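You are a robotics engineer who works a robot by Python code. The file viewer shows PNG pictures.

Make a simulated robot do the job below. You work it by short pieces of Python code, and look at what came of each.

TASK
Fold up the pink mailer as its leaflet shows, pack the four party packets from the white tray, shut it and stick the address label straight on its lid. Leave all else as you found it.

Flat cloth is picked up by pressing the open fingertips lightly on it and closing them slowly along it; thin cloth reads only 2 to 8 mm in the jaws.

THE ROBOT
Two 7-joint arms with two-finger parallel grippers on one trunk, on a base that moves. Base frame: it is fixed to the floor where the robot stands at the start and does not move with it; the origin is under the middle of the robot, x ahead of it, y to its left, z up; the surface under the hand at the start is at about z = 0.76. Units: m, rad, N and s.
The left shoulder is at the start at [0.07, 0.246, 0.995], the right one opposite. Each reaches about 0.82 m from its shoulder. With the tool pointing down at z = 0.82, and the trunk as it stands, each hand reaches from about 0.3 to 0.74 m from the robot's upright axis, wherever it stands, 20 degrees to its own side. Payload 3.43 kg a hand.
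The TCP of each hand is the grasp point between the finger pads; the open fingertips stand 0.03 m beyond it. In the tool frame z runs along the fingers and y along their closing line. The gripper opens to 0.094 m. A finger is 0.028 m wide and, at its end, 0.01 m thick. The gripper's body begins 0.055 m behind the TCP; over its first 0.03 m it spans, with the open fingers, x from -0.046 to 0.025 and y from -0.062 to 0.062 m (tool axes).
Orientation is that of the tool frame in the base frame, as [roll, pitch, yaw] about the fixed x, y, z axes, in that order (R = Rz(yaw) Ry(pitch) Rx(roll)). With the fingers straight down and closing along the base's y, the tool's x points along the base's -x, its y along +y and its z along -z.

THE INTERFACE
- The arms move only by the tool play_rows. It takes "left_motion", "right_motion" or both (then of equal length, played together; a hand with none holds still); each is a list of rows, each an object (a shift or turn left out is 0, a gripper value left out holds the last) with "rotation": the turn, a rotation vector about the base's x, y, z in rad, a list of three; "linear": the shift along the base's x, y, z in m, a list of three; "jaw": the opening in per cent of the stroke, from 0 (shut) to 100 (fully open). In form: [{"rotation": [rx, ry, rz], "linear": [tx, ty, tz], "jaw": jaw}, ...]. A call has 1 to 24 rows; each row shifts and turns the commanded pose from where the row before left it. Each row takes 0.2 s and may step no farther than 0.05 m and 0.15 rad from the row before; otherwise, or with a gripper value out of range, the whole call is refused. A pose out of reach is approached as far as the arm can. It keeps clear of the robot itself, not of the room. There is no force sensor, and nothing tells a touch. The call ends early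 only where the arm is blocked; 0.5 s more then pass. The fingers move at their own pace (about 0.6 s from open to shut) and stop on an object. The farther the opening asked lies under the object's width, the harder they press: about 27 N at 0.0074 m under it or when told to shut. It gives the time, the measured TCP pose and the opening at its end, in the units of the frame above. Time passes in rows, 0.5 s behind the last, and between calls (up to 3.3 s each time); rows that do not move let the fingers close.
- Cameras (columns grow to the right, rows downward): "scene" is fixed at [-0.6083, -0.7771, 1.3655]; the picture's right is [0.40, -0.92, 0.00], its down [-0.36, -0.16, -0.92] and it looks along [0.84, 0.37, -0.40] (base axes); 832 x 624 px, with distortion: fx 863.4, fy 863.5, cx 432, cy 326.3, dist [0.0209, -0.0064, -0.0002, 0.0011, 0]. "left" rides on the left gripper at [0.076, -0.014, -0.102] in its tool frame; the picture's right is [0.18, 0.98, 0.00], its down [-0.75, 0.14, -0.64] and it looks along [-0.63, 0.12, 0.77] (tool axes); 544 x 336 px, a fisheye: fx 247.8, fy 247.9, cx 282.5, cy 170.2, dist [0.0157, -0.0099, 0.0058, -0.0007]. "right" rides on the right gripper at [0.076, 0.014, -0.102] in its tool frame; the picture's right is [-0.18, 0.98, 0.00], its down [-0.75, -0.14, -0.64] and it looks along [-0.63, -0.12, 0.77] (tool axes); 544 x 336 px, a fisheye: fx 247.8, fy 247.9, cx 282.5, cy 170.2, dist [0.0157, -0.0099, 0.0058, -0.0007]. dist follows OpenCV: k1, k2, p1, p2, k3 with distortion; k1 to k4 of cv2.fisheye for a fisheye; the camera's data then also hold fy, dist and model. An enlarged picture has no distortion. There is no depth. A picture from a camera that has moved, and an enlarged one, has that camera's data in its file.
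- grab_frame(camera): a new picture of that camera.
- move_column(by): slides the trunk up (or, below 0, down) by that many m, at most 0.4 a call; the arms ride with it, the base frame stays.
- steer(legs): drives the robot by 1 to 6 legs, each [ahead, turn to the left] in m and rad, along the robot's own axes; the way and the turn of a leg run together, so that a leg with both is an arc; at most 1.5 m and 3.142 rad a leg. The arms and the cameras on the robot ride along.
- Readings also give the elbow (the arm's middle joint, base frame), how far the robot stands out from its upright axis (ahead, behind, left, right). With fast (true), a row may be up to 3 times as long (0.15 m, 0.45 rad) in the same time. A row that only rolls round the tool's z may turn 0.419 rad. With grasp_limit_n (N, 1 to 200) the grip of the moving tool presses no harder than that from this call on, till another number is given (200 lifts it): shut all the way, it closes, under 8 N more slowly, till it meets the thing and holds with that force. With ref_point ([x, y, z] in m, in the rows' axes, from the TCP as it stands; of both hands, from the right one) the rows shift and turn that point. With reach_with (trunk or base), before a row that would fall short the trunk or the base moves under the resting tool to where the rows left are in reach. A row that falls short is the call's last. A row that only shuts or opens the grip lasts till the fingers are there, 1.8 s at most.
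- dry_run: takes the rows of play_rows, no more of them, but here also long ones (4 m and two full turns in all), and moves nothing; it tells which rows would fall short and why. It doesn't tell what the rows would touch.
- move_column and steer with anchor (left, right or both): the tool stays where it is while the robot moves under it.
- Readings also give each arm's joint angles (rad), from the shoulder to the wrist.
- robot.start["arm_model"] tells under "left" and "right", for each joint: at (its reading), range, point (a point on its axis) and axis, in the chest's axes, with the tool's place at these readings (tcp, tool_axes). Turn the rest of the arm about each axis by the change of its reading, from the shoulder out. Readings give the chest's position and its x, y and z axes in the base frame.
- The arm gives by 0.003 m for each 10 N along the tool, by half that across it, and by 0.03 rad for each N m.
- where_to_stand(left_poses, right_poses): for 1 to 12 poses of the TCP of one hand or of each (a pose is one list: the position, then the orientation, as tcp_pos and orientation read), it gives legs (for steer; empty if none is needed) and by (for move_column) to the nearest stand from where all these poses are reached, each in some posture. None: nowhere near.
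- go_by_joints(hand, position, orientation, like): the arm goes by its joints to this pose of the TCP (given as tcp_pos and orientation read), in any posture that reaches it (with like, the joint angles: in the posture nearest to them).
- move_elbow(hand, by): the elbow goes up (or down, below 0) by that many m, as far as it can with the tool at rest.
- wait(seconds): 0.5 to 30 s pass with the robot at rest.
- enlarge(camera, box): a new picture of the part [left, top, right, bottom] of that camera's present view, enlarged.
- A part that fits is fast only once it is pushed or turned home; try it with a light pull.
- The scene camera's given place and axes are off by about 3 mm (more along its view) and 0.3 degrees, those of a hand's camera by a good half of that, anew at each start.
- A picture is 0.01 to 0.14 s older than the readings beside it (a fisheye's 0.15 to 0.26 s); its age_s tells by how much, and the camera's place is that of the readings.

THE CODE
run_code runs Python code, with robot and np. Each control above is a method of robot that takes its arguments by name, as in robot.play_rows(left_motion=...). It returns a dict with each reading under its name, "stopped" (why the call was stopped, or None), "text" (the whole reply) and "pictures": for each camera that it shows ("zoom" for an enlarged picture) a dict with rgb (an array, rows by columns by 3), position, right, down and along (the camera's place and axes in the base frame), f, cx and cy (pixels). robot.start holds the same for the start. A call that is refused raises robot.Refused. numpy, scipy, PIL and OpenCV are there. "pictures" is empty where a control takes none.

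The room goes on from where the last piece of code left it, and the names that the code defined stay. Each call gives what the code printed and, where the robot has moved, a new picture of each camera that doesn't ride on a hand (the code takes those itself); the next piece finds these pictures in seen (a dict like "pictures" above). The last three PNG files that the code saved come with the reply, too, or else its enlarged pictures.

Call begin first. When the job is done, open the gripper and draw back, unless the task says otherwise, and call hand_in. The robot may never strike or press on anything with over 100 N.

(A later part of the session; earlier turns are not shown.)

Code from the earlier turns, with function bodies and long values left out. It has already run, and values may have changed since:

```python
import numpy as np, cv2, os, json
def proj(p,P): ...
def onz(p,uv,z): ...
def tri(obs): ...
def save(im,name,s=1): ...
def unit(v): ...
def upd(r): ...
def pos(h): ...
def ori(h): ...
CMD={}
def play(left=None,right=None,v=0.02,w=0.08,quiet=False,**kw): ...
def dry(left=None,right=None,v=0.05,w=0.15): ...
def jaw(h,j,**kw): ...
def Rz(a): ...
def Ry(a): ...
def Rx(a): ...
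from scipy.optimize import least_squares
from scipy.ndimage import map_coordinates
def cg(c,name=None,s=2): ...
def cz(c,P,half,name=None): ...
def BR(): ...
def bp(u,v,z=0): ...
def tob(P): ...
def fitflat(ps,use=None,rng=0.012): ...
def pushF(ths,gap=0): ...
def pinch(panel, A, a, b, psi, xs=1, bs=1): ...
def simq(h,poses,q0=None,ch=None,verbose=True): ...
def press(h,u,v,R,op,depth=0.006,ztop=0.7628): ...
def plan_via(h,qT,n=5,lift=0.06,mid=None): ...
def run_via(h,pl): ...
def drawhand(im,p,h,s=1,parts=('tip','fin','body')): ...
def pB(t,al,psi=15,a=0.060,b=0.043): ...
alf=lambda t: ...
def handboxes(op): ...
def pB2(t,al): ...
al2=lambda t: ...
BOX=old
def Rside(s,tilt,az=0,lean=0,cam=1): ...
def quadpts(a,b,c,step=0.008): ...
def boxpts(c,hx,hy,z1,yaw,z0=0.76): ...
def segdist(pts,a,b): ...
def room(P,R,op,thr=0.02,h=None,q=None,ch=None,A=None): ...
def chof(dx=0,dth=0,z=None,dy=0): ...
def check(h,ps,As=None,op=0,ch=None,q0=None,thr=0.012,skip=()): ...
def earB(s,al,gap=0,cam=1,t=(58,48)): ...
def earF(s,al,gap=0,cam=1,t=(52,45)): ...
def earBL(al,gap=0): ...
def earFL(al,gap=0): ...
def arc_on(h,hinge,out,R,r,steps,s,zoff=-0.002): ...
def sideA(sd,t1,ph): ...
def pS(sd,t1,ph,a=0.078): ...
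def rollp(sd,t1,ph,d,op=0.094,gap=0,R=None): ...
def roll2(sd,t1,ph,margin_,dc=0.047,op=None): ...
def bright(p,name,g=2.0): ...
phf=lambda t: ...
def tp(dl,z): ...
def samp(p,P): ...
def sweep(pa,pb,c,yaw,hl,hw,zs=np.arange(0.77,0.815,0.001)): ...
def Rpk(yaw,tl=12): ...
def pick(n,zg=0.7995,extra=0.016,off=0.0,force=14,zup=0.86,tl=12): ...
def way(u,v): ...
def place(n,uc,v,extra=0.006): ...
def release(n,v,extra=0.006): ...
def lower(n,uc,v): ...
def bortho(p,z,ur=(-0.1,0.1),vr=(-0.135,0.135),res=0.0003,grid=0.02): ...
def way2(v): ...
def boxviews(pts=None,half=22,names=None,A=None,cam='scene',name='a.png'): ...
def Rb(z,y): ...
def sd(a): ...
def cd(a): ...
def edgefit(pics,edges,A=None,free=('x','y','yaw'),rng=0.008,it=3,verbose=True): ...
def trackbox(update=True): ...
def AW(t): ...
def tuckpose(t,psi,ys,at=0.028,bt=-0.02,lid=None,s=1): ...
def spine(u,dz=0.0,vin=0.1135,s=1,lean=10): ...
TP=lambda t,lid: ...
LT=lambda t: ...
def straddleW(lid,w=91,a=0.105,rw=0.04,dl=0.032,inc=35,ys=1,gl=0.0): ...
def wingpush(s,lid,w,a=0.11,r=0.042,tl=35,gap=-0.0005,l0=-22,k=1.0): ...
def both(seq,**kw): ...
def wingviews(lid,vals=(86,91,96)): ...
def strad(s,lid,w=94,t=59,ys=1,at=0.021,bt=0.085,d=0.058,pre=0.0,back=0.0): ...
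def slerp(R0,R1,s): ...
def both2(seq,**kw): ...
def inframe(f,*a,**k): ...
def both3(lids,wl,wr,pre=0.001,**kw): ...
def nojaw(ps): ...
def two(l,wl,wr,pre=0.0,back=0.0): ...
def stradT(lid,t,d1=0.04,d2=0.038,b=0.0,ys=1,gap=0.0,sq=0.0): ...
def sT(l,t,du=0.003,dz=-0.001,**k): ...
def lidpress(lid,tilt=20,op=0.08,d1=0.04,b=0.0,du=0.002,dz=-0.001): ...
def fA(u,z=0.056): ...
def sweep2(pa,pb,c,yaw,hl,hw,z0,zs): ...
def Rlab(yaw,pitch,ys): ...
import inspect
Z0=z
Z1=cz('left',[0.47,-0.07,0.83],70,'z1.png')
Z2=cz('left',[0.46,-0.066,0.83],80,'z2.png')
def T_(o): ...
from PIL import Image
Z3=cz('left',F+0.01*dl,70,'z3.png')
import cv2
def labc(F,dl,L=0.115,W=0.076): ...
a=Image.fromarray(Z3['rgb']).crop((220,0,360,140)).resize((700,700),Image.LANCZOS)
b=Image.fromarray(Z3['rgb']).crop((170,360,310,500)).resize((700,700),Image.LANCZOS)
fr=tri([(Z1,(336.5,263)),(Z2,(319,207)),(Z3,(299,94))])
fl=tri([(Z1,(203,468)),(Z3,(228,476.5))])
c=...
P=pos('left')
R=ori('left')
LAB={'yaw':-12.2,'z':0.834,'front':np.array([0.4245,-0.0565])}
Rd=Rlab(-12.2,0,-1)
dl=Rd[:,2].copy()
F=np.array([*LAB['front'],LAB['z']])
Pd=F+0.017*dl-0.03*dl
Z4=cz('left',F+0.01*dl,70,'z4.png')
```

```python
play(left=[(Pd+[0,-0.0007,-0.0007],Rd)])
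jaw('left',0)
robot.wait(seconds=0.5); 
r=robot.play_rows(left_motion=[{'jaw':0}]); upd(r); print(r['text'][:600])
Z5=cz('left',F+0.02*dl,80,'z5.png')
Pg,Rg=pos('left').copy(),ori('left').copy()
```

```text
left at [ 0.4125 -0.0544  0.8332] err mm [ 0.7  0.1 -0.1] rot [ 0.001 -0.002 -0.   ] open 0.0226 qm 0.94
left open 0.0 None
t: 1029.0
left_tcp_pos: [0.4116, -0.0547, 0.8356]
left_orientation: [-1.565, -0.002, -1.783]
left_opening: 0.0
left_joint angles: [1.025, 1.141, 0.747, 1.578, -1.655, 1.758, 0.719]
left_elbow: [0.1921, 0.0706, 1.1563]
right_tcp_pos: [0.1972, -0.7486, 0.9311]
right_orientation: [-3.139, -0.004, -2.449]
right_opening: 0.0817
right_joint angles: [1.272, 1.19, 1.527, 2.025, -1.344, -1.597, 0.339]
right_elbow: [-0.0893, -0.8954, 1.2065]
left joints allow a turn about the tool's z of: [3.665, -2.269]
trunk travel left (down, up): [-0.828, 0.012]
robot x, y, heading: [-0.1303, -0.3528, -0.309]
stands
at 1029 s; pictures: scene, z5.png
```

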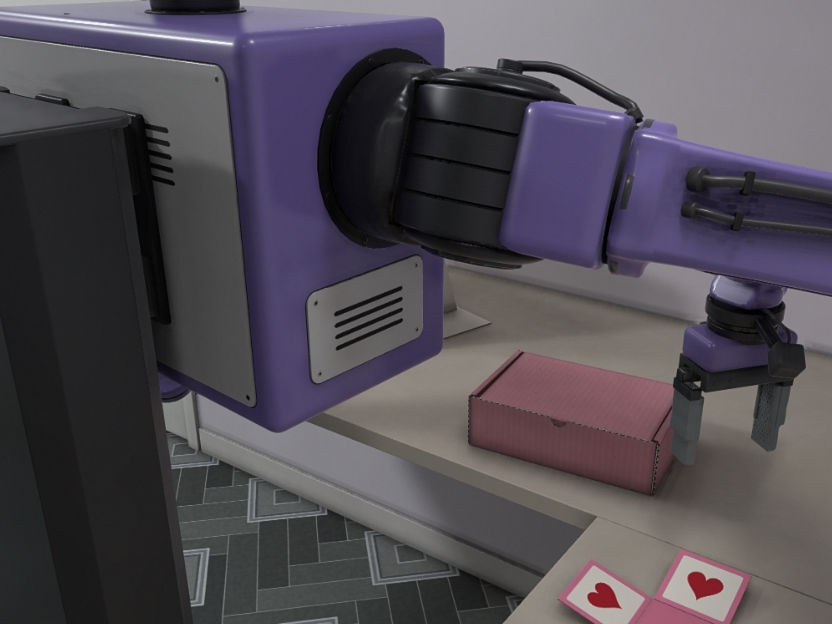

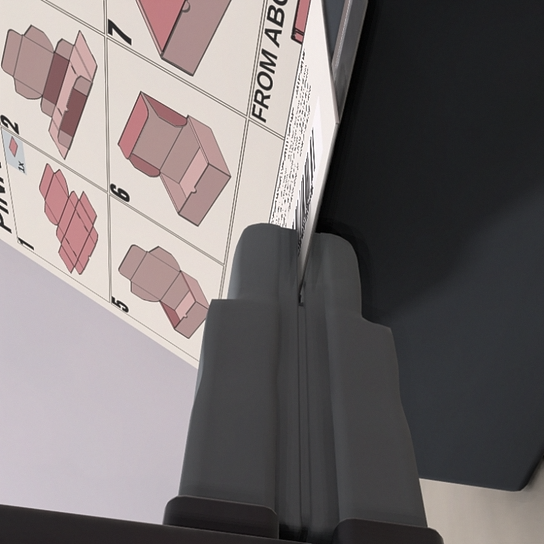

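```python
pA=cg('left')
play(left=[(Pd+[0,-0.0007,0.008]+0.001*dl,Rd)],v=0.003)
Z6=cz('left',F+0.04*dl,100,'z6.png')
p=cg('left'); save(p['rgb'],'l.png',2)
```

```text
left at [ 0.4137 -0.0555  0.8421] err mm [ 0.9 -0.8  0.1] rot [-0.001 -0.001 -0.001] open 0.0 qm 0.9
at 1030 s; pictures: scene, z6.png, l.png
```

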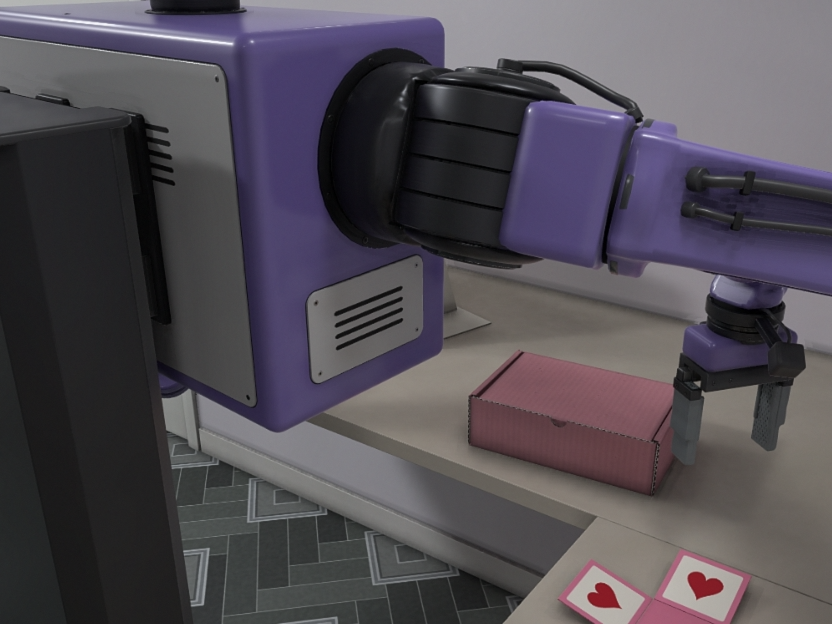

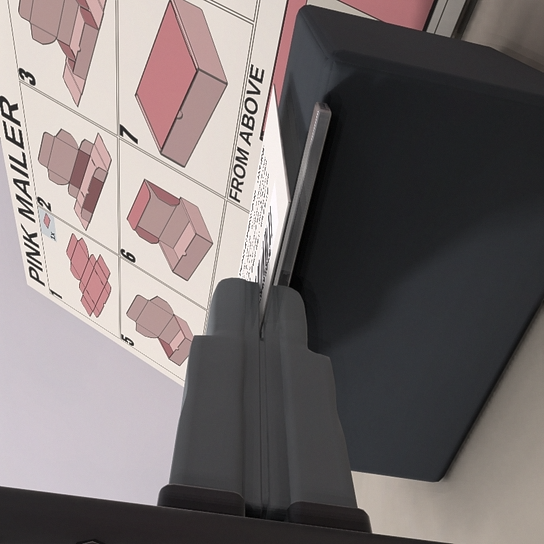

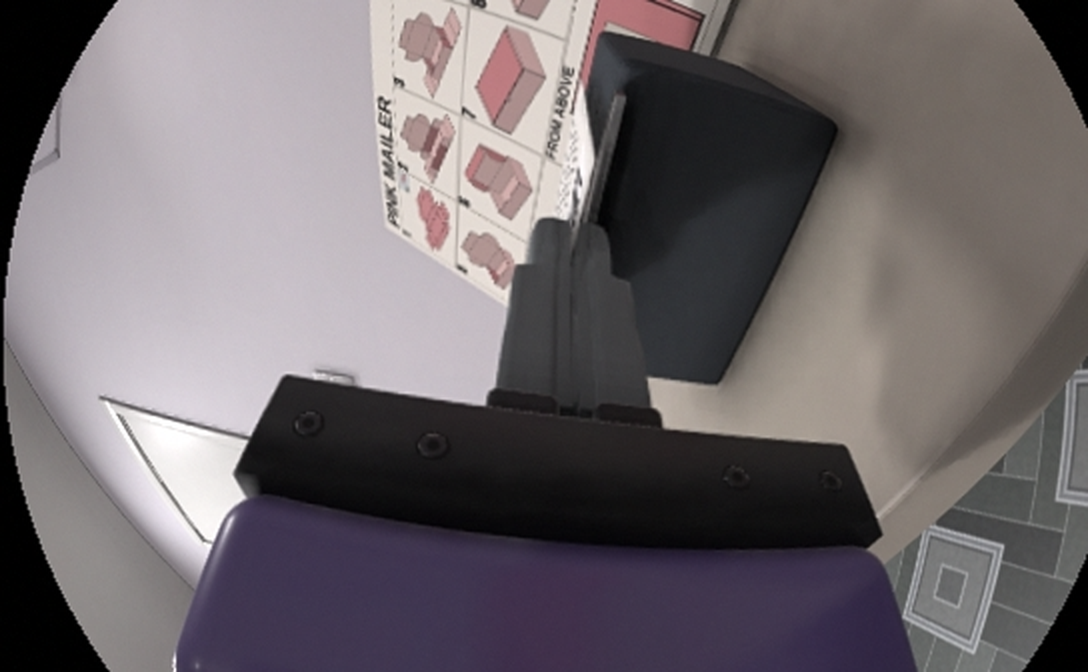

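```python
LT_=(labc(F+[0,0,0.0],dl)-np.array([0.4125,-0.0544,0.834]))@Rd   # label corners in tool frame
print(np.round(LT_,4))
def labw(): return pos('left')+LT_@ori('left').T
print(np.round(proj(Z6,labw()),1).tolist())
play(left=[(Pd+[0,-0.0007,0.028]+0.002*dl,Rd)],v=0.004)
Z7=cz('left',pos('left')+0.07*dl,100,'z7.png')
print(np.round(proj(Z7,labw()),1).tolist())
```

```text
[[ 0.0375  0.      0.0122]
 [-0.0385  0.      0.0122]
 [-0.0385  0.      0.1272]
 [ 0.0375  0.      0.1272]]
[[274.0, 199.2], [215.7, 470.4], [230.0, 283.6], [266.5, 85.8]]
left at [ 0.4142 -0.0543  0.8625] err mm [0.5 0.6 0.5] rot [-0.003 -0.    -0.001] open 0.0 qm 0.82
[[304.0, 243.7], [250.4, 506.9], [266.0, 323.7], [300.2, 131.0]]
at 1032 s; pictures: scene, z7.png
```

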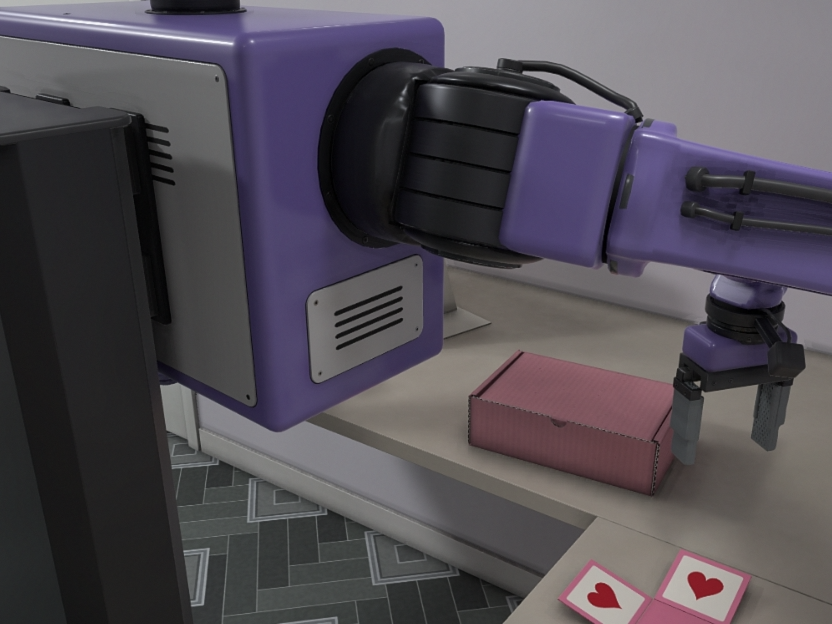

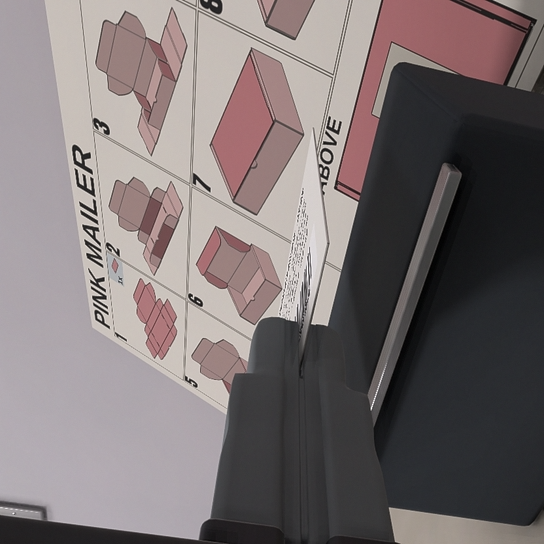

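```python
print(BOX); r=trackbox(update=False); print(r)
def labpose(u,v,zfar,pitch,dyaw=0,LTc=None):
    # TCP pose which puts the centre of the label's far edge at (u,v,zfar) (box coords)
    R=Rlab(BOX['yaw']+dyaw,pitch,-1)
    far=(LT_[2]+LT_[3])/2
    return bp(u,v,zfar)-R@far,R
Ph,Rh=labpose(0.0575,-0.02,0.0738+0.03,10)
print(Ph,np.round(Rh,3))
P0=CMD['left'][0]
wp=[(P0-0.05*dl+[0,0,0.04],Rd),(np.array([0.33,-0.12,0.92]),Rd),(np.array([0.31,-0.3,0.92]),slerp(Rd,Rh,0.5)),(np.array([0.31,-0.5,0.91]),Rh),(Ph,Rh),labpose(0.0575,-0.02,0.0738,10)]
print(check('left',wp))
print(dry(left=wp))
```

```text
{'c': array([ 0.3913, -0.5581,  0.7614]), 'yaw': np.float64(-4.940011099281872)}
box shift mm [-0.  0.] dyaw 0.0 len 0.2461 match [0.97, 0.95] -> [ 0.3913 -0.5581  0.7614] -4.94
None
[ 0.3221 -0.5727  0.8873] [[-0.086 -0.173  0.981]
 [-0.996  0.015 -0.085]
 [ 0.    -0.985 -0.174]]
0 None [-0.071  0.51   0.141] q [ 1.17  1.48  0.69  1.93 -1.79  1.64  0.63] m 0.59  [] []
1 None [-0.099  0.431  0.159] q [ 1.13  1.38  0.71  2.12 -1.78  1.81  0.32] m 0.39  [] []
2 None [-0.103  0.25   0.159] q [ 0.99  0.8   0.99  2.13 -1.59  2.27 -0.3 ] m 0.38  [] []
3 None [-0.086  0.051  0.149] q [ 0.89  0.17  1.28  1.63 -1.3   2.3  -0.49] m 0.56  [] []
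4 None [-0.068 -0.02   0.126] q [ 0.84 -0.08  1.32  1.23 -1.14  2.07 -0.32] m 0.32  [] []
5 None [-0.068 -0.02   0.096] q [ 0.79 -0.13  1.31  1.11 -1.13  1.99 -0.22] m 0.28  ['F:fin:8.4', 'lid:tip:5.8', 'T:fin:7.4'] []
[ 0.7888 -0.1252  1.3064  1.1067 -1.1271  1.9906 -0.2241]
every row is in reach
{'stopped': None, 'text': 'every row is in reach', 'every row is in reach': '', 'pictures': {}}
at 1032 s; pictures: scene, 1623_zoom.png, 1625_zoom.png
```

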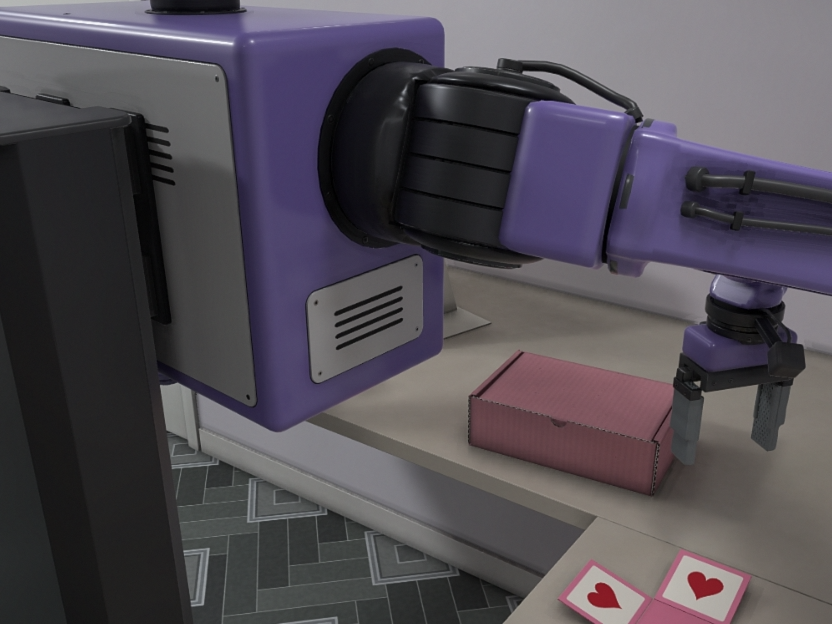

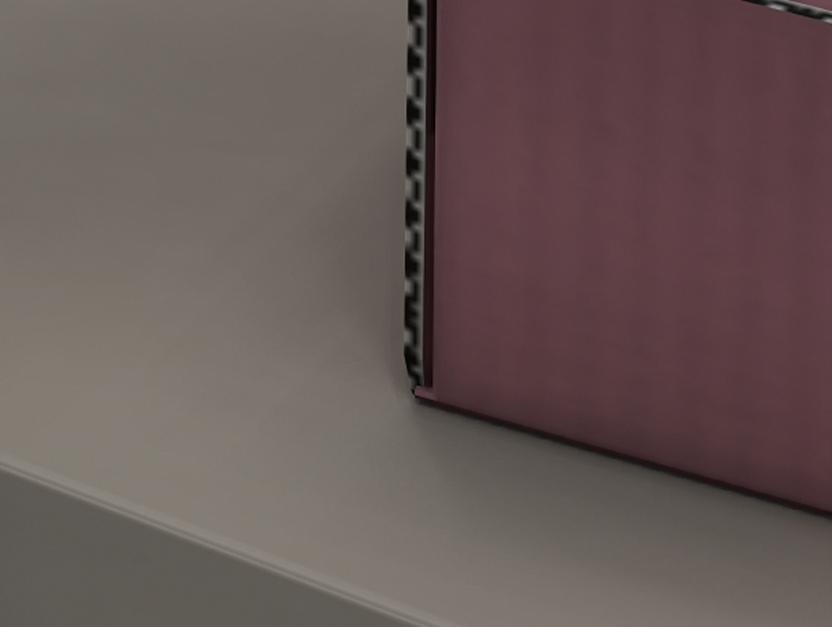

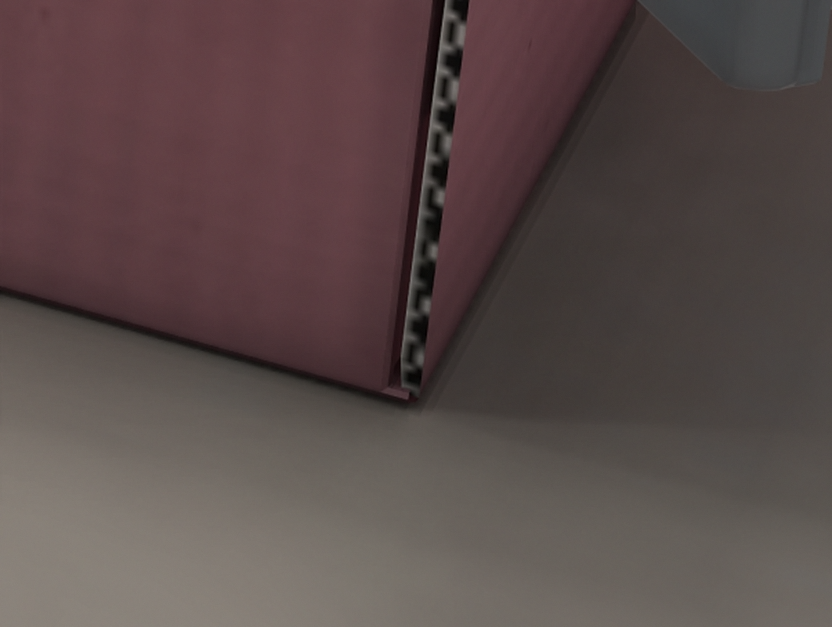

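```python
def Rpin(t): 
    # tool x along -v, leaning forward by t deg
    z=np.array([sd(t),0,-cd(t)]); x=np.array([0,-1.,0]); y=np.cross(z,x)
    return BR()@np.c_[x,y,z]
Rv=Rpin(15)
def tippose(u,v,z,R): return bp(u,v,z)-0.03*R[:,2],R
Pv=bp(0.0,-0.012,0.074+0.16)
Pr0,Rr0=CMD['right']
wpr=[(Pr0+[0.02,0,0.06],Rr0),(np.array([0.33,-0.68,1.0]),slerp(Rr0,Rv,0.6)),(Pv,Rv),tippose(0.052,-0.02,0.11,Rv),tippose(0.052,-0.02,0.076,Rv)]
check('right',wpr); print(dry(right=wpr)['text'])
```

```text
0 None [-0.155 -0.204  0.229] q [ 1.39  1.16  1.58  2.01 -1.16 -1.76  0.4 ] m 0.51  [] []
1 None [-0.051 -0.127  0.239] q [ 1.38  0.79  1.64  1.76 -1.32 -1.72  0.03] m 0.76  [] []
2 None [-0.    -0.012  0.234] q [ 1.36  0.46  1.64  1.57 -1.47 -1.66 -0.16] m 0.86  [] []
3 None [ 0.044 -0.02   0.139] q [ 1.2   0.3   1.64  1.22 -1.65 -1.44 -0.41] m 0.71  [] []
4 None [ 0.044 -0.02   0.105] q [ 1.16  0.27  1.62  1.14 -1.71 -1.36 -0.45] m 0.67  ['lid:tip:-0.1'] []
every row is in reach
every row is in reach
at 1032 s; pictures: scene
```

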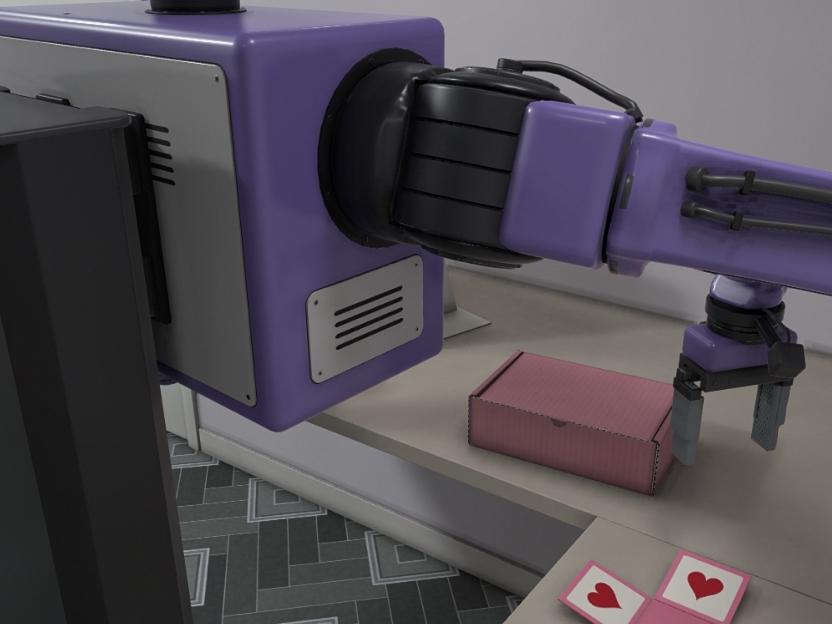

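```python
play(right=[(wpr[0][0],wpr[0][1],0),(wpr[1][0],wpr[1][1],0),(Pv,Rv,0)])
V0=cg('right'); save(V0['rgb'],'r.png',2)
ZV0=cz('right',bp(0,-0.02,0.074),110,'zv.png')
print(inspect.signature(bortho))
```

```text
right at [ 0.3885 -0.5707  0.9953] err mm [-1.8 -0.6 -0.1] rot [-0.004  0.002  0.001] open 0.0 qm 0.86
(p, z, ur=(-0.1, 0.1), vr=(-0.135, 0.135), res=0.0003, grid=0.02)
at 1036 s; pictures: scene, r.png, zv.png
```

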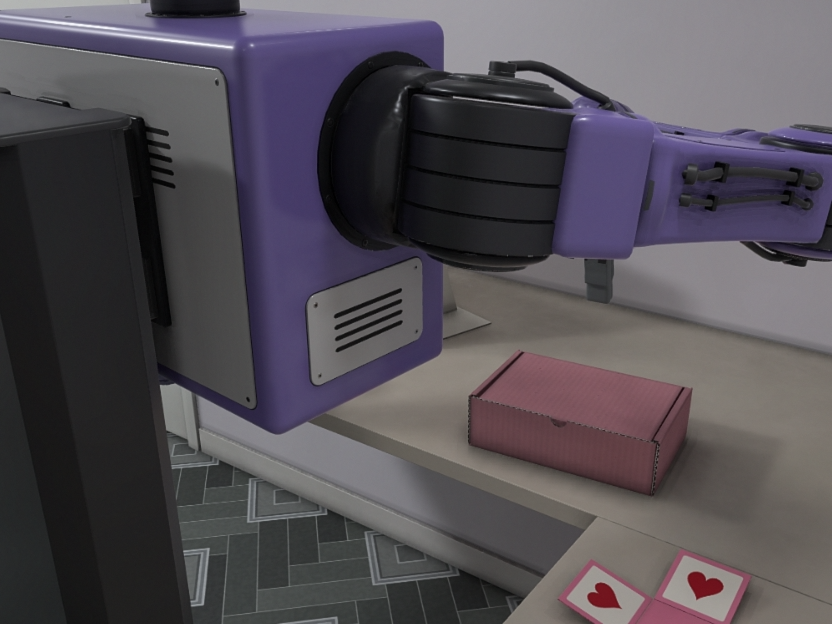

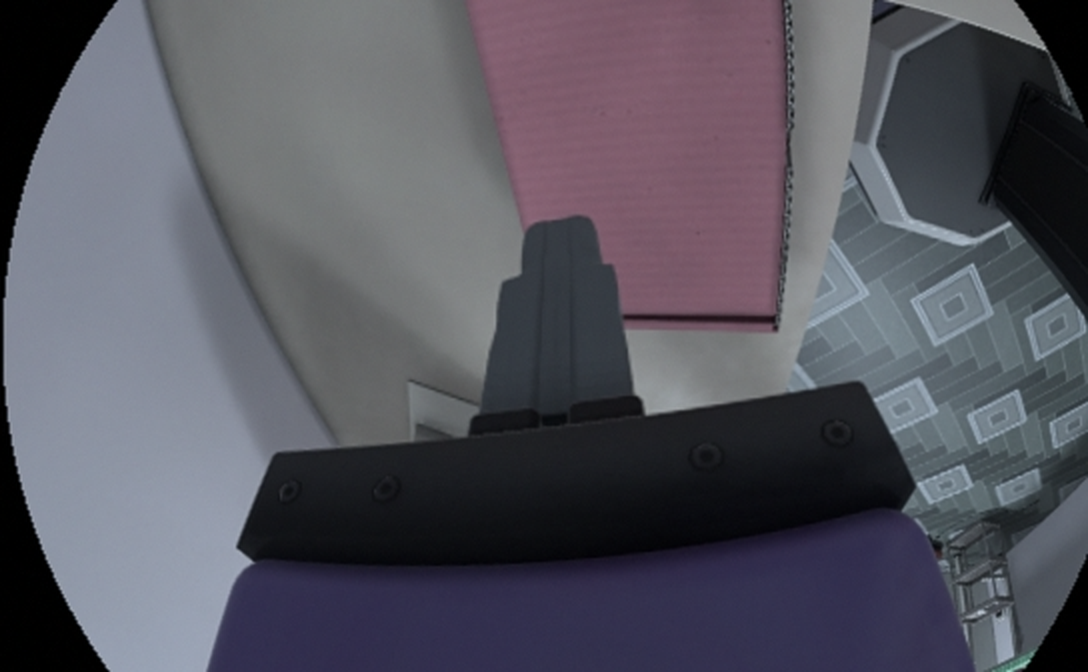

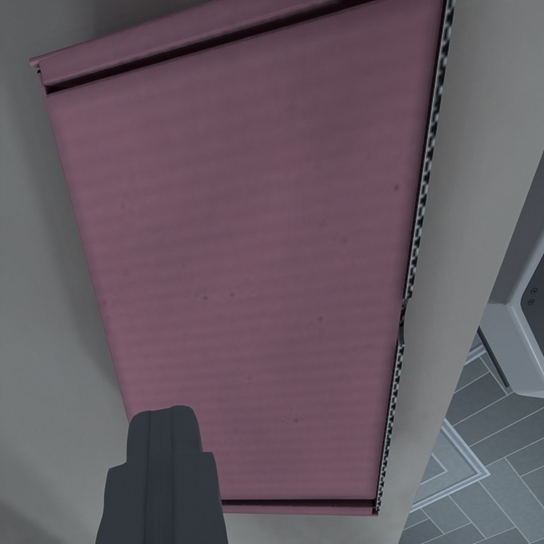

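```python
play(left=wp[:3],v=0.015,w=0.04)
Z8=cz('left',pos('left')+0.07*ori('left')[:,2],100,'z8.png')
print(np.round(proj(Z8,labw()),1).tolist())
```

```text
left at [ 0.3111 -0.2993  0.9203] err mm [1.1 0.7 0.3] rot [-0.001 -0.002 -0.001] open 0.0 qm 0.38
[[303.5, 244.0], [247.7, 509.0], [263.6, 322.8], [298.9, 129.0]]
at 1041 s; pictures: scene, z8.png
```

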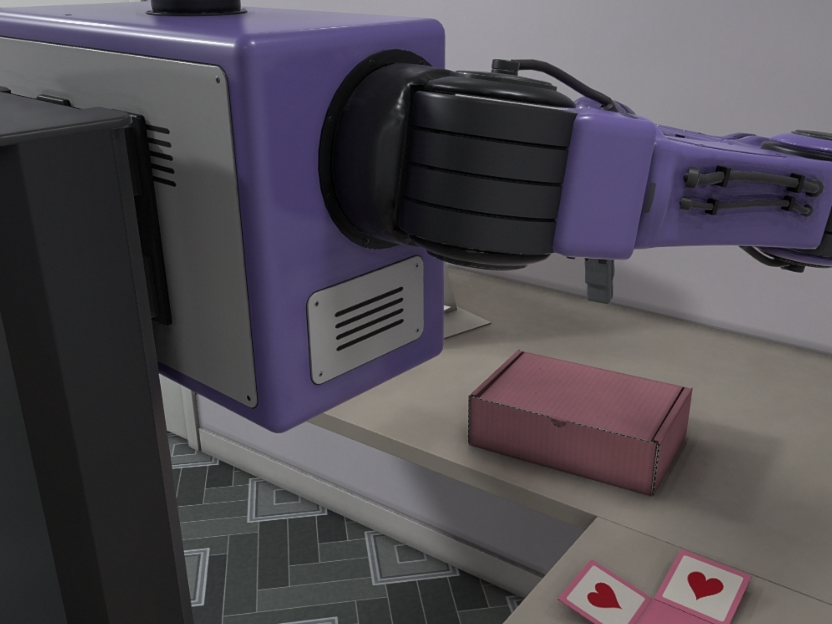

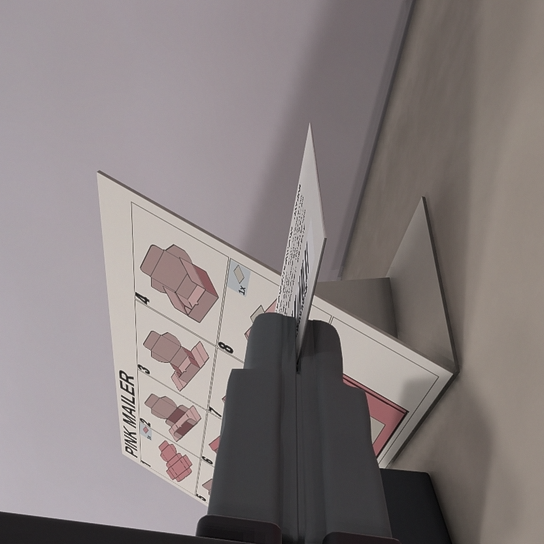

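```python
play(left=wp[3:5],v=0.015,w=0.04)
ZR=cz('right',labw().mean(0),100,'zr.png')
ZS=cz('scene',labw().mean(0),110,'zs.png')
ZL=cz('left',pos('left')+0.07*ori('left')[:,2],100,'zl.png')
for Z in (ZR,ZS,ZL): print(np.round(proj(Z,labw()),1).tolist())
```

```text
left at [ 0.3229 -0.5712  0.8861] err mm [ 0.8  1.5 -1.2] rot [-0.002 -0.002  0.005] open 0.0 qm 0.32
[[416.4, 178.0], [397.4, 407.1], [146.3, 399.5], [102.9, 222.6]]
[[478.8, 381.6], [253.5, 331.6], [364.1, 256.4], [573.0, 299.9]]
[[305.3, 242.4], [249.7, 507.9], [263.4, 323.6], [298.1, 129.7]]
at 1046 s; pictures: scene, zr.png, zs.png, zl.png
```

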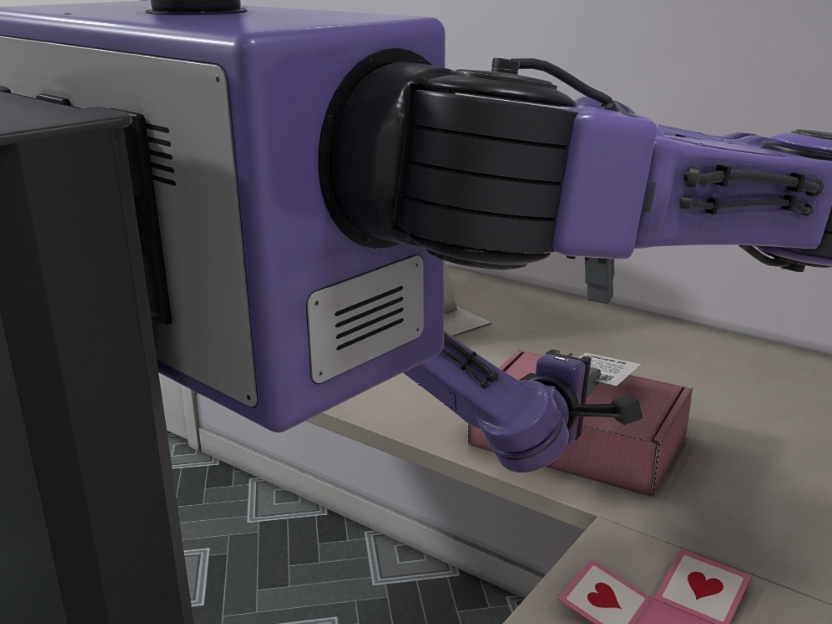

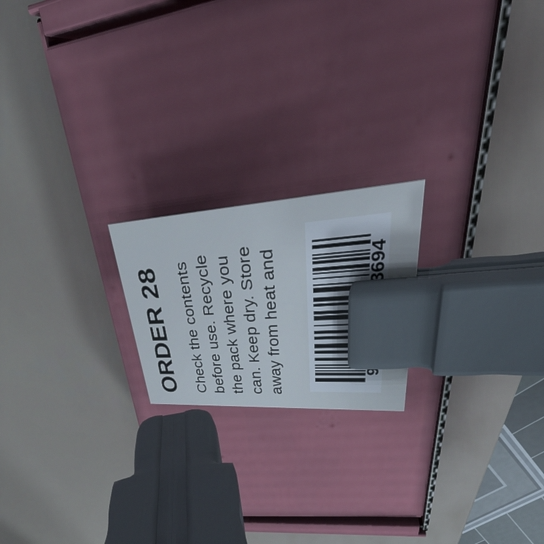

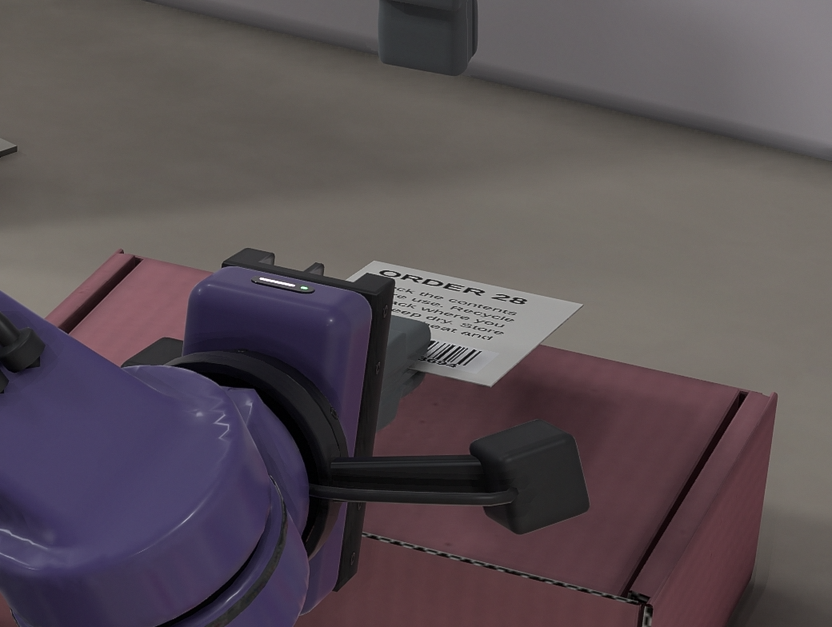

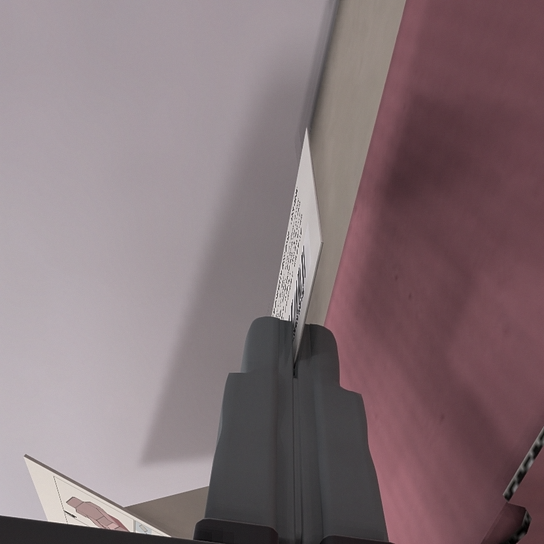

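```python
def subcorner(Z,px,w=5):
    g=cv2.cvtColor(Z['rgb'],cv2.COLOR_RGB2GRAY).astype(np.float32)
    c=np.array([[px]],np.float32); cv2.cornerSubPix(g,c,(w,w),(-1,-1),(3,50,0.01)); return c[0,0].astype(float)
cR=[subcorner(ZR,x) for x in [(425.5,180),(404.5,411),(149.5,404),(108.5,225)]]
cS={0:subcorner(ZS,(491,386),4),2:subcorner(ZS,(374,261),4),3:subcorner(ZS,(583,304),4)}
print(np.round(cR,1).tolist(),cS)
def labfit(obs,x0=None,fixsize=None):
    # obs: list of (Z,idx,px,weight); label pose in box coords
    def corners(x):
        L,W=(x[6],x[7]) if fixsize is None else fixsize
        R=BR()@Rz(x[3])@Ry(x[4])@Rx(x[5]); c=bp(*x[:3])
        return np.array([c+R@np.array([a*L/2,b*W/2,0]) for a,b in [(-1,-1),(-1,1),(1,1),(1,-1)]])
    def f(x):
        C=corners(x); r=[w*(proj(Z,C[i])[0]-px) for Z,i,px,w in obs]
        return np.r_[np.concatenate(r),(x[6]-0.115)*100,(x[7]-0.076)*100]
    s=least_squares(f,x0 if x0 is not None else [0,-0.02,0.11,0,10,0,0.115,0.076],x_scale=[.001]*3+[1]*3+[.001]*2)
    return s.x,corners(s.x),s.fun
obs=[(ZR,i,cR[i],1) for i in range(4)]+[(ZS,i,cS[i],1) for i in cS]
x,C,r=labfit(obs); print(np.round(x,4),np.round(r,1)); print(np.round([tob(c) for c in C],4)); print('tool',np.round((C-pos('left'))@ori('left'),4))
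x2,C2,r=labfit(obs[:4],fixsize=(x[6],x[7])); print(np.round(x2,4),np.round(r,1))
im=bortho(ZR,0.0735); print(type(im)); save(im,'o.png',1)
```

```text
[[424.8, 179.0], [403.6, 410.7], [150.3, 403.3], [107.3, 224.3]] {0: array([490.4237, 386.3078]), 2: array([373.4857, 259.8594]), 3: array([582.8563, 304.0741])}
[ 0.0003 -0.0194  0.1134  0.1557 10.5694  0.7514  0.116   0.0764] [-1.  -6.9 -1.7 -3.5 -3.4 -5.7 -2.3 -7.1 -9.1 -3.8 -6.9 -3.1 -6.6 -0.2  0.1  0. ]
[[-0.0567 -0.0577  0.1236]
 [-0.0567  0.0187  0.1246]
 [ 0.0573  0.019   0.1033]
 [ 0.0573 -0.0574  0.1023]]
tool [[ 0.0389 -0.0005  0.0102]
 [-0.0375 -0.0017  0.0104]
 [-0.0373 -0.0003  0.1263]
 [ 0.0391  0.0009  0.1262]]
[-0.0004 -0.0171  0.1132  0.5329 10.2451  0.8049  0.115   0.076 ] [-0.1 -0.   0.5  0.1 -0.7 -0.6  0.2  0.4  0.   0. ]
<class 'numpy.ndarray'>
at 1046 s; pictures: o.png
```

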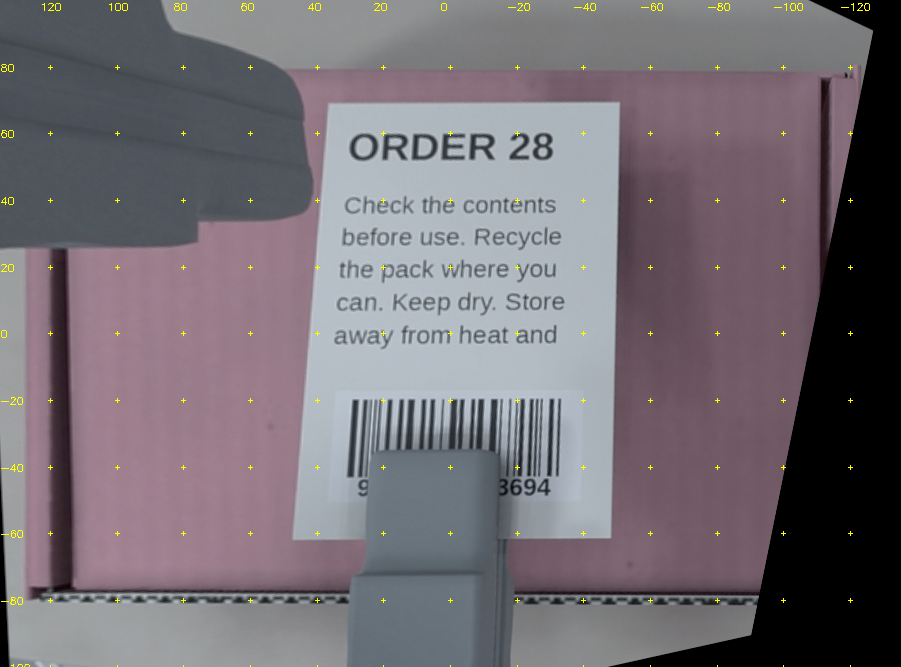

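```python
LT_=(C-pos('left'))@ori('left')
ex=unit(LT_[2]+LT_[3]-LT_[0]-LT_[1]); ey=unit(LT_[1]+LT_[2]-LT_[0]-LT_[3]); ey=unit(ey-ex*(ex@ey)); RL=np.c_[ex,ey,np.cross(ex,ey)]
def labpose(u,v,zfar,pitch,dyaw=0,roll=0):
    R=BR()@Rz(dyaw)@Ry(pitch)@Rx(roll)@RL.T
    far=(LT_[2]+LT_[3])/2
    return bp(u,v,zfar)-R@far,R
ZLID=0.0736
Pq,Rq=labpose(0.0575,-0.0202,ZLID+0.006,8.3,-0.3)
check('left',[(Pq,Rq),labpose(0.0575,-0.02,ZLID,8.3,-0.3)])
play(left=[(Pq,Rq)],v=0.006,w=0.02)
def meas(names=('zr.png',None,None)):
    global ZR,ZS,ZL
    C=labw()
    ZR=cz('right',C.mean(0),110,names[0]); ZS=cz('scene',C.mean(0),110,names[1]); ZL=cz('left',pos('left')+0.07*ori('left')[:,2],80,names[2])
    for Z in (ZR,ZS): print(np.round(proj(Z,C),1).tolist())
meas(('zr.png','zs.png','zl.png'))
```

```text
0 None [-0.068 -0.019  0.097] q [ 0.77 -0.12  1.32  1.09 -1.19  1.99 -0.21] m 0.28  ['F:fin:8.6', 'lid:fin:7.3', 'T:fin:7.8'] []
1 None [-0.068 -0.019  0.091] q [ 0.76 -0.13  1.31  1.06 -1.19  1.98 -0.19] m 0.27  ['F:fin:2.6', 'lid:fin:1.6', 'T:fin:1.8'] []
left at [ 0.3217 -0.5702  0.8572] err mm [-0.6  1.  -0.8] rot [-0.003  0.004  0.   ] open 0.0 qm 0.28
[[381.1, 187.4], [362.7, 376.0], [153.3, 374.8], [122.3, 225.5]]
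[[477.7, 389.3], [254.0, 336.2], [369.3, 247.9], [577.1, 293.9]]
at 1047 s; pictures: scene, zr.png, zs.png, zl.png
```

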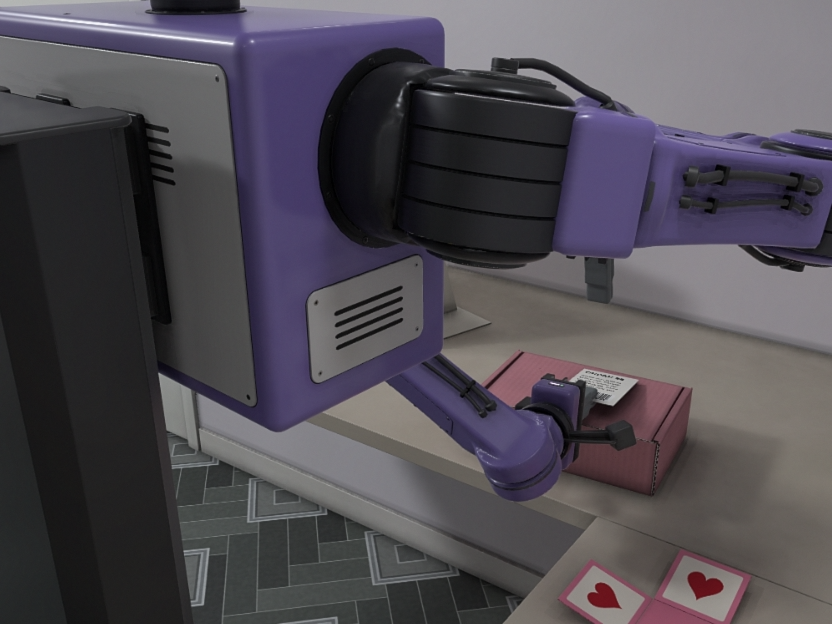

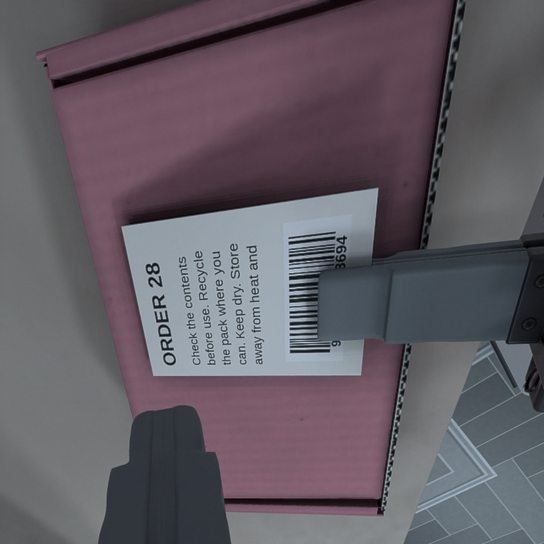

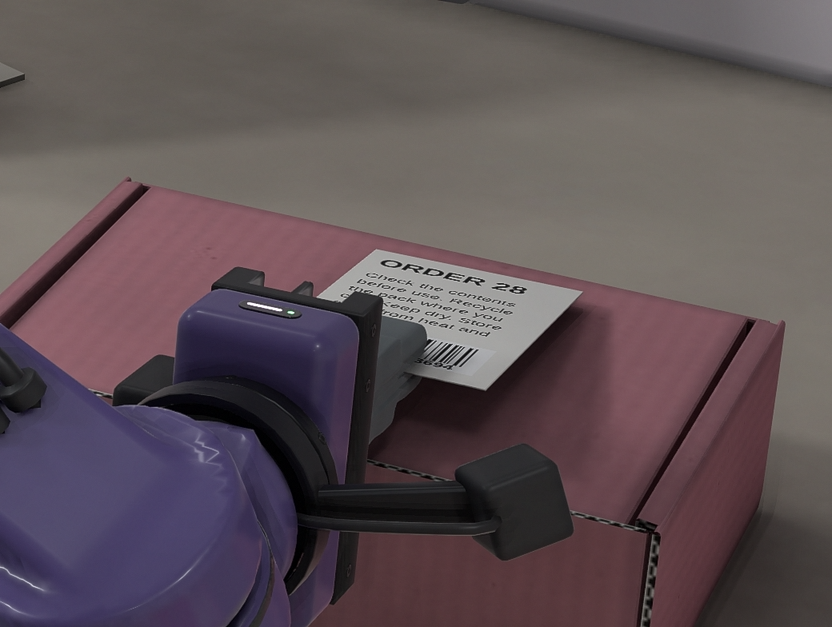

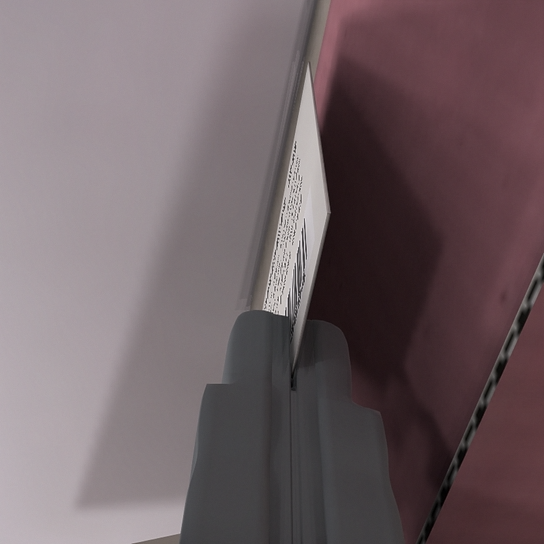

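```python
def prof(Z,pts):
    uv=proj(Z,pts); g=Z['rgb'].astype(float)
    return np.stack([map_coordinates(g[...,k],[uv[:,1],uv[:,0]],order=1,mode='nearest') for k in range(3)],1)
def edge(Z,axis,c0,others,z,sign,feat,half=0.005):
    out=[]; t=np.arange(-half,half,0.0001)
    for o in others:
        pts=np.array([bp(c0+s,o,z) if axis=='u' else bp(o,c0+s,z) for s in t])
        I=feat(prof(Z,pts)); I=cv2.GaussianBlur(I[None],(0,0),3)[0]; d=sign*np.gradient(I); out.append((o,c0+t[np.argmax(d)]))
    out=np.array(out); k=np.polyfit(out[:,0],out[:,1],1); r=out[:,1]-np.polyval(k,out[:,0]); m=abs(r)<max(2*r.std(),1e-4); k=np.polyfit(out[m,0],out[m,1],1)
    return k[1],np.degrees(np.arctan(k[0]))*(-1 if axis=='u' else 1),(out[m,1]-np.polyval(k,out[m,0])).std()
red=lambda a:a[:,0]-a[:,1]
def lidedges(Z):
    e=dict(back=edge(Z,'u',0.079,np.linspace(-0.1,0.04,25),0.0732,-1,red),
     front=edge(Z,'u',-0.077,np.r_[np.linspace(-0.09,-0.045,12),np.linspace(0.04,0.1,12)],0.0715,1,red),
     right=edge(Z,'v',-0.112,np.linspace(-0.03,0.07,20),0.073,1,red),
     left=edge(Z,'v',0.113,np.linspace(-0.07,0.0,20),0.073,-1,red))
    for k,v in e.items(): print(k,np.round([v[0]*1000,v[1],v[2]*1000],2))
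    return e
e=lidedges(ZR)
cR=[subcorner(ZR,x) for x in [(378,187.5),(361,375.5),(153,375.5),(122,226)]]
x2,C2,r=labfit([(ZR,i,cR[i],1) for i in range(4)],fixsize=(0.116,0.0765),x0=[0,-0.02,0.09,0,8,0,0.115,0.076]); print(np.round(x2,4),np.round(r,1)); print(np.round([tob(c) for c in C2],4))
print(np.round([tob(c) for c in labw()],4))
```

```text
back [79.55 -0.35  0.08]
front [-77.99  -0.35   0.12]
right [-110.17   -0.54    0.25]
left [114.97   1.71   0.16]
[ 0.0003 -0.0188  0.0858 -0.1192  8.1797 -0.2173  0.115   0.076 ] [-0.1 -0.   0.4  0.1 -0.5 -0.4  0.2  0.3  0.   0. ]
[[-0.0571 -0.0569  0.0942]
 [-0.057   0.0196  0.0939]
 [ 0.0578  0.0193  0.0774]
 [ 0.0577 -0.0572  0.0777]]
[[-0.0582 -0.0569  0.0957]
 [-0.0578  0.0195  0.0954]
 [ 0.0569  0.0189  0.0783]
 [ 0.0565 -0.0575  0.0785]]
at 1047 s; pictures: none, as the robot has not moved
```

```python
Pq,Rq=labpose(0.058,-0.020,ZLID+0.0012,8.8,-0.45,0.1)
play(left=[(Pq,Rq)],v=0.002,w=0.02)
meas(('zr.png','zs.png','zl.png'))
def labmeas(guess=None,x0=None):
    g=proj(ZR,labw() if guess is None else guess)
    cR=[subcorner(ZR,subcorner(ZR,x,8)) for x in g]
    x2,C2,r=labfit([(ZR,i,cR[i],1) for i in range(4)],fixsize=(0.116,0.0765),x0=[0,-0.02,0.08,0,6,0,0.115,0.076]); print(np.round(x2[:6],4),np.round(r[:8],1)); print(np.round([tob(c) for c in C2],4)); return C2
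Cm=labmeas()
```

```text
left at [ 0.3231 -0.5697  0.8534] err mm [ 0.1  1.  -0.9] rot [ 0.003 -0.003 -0.   ] open 0.0 qm 0.27
[[376.4, 188.6], [358.9, 374.4], [152.8, 373.0], [123.0, 225.2]]
[[476.1, 391.0], [253.4, 335.8], [368.9, 247.9], [575.9, 295.7]]
[ 0.0008 -0.0193  0.0813 -0.1353  8.3715 -0.1219] [-0.1 -0.   0.3  0.1 -0.5 -0.5  0.2  0.3]
[[-0.0566 -0.0574  0.0898]
 [-0.0565  0.0191  0.0896]
 [ 0.0583  0.0188  0.0728]
 [ 0.0581 -0.0577  0.0729]]
at 1048 s; pictures: scene, zr.png, zs.png, zl.png
```

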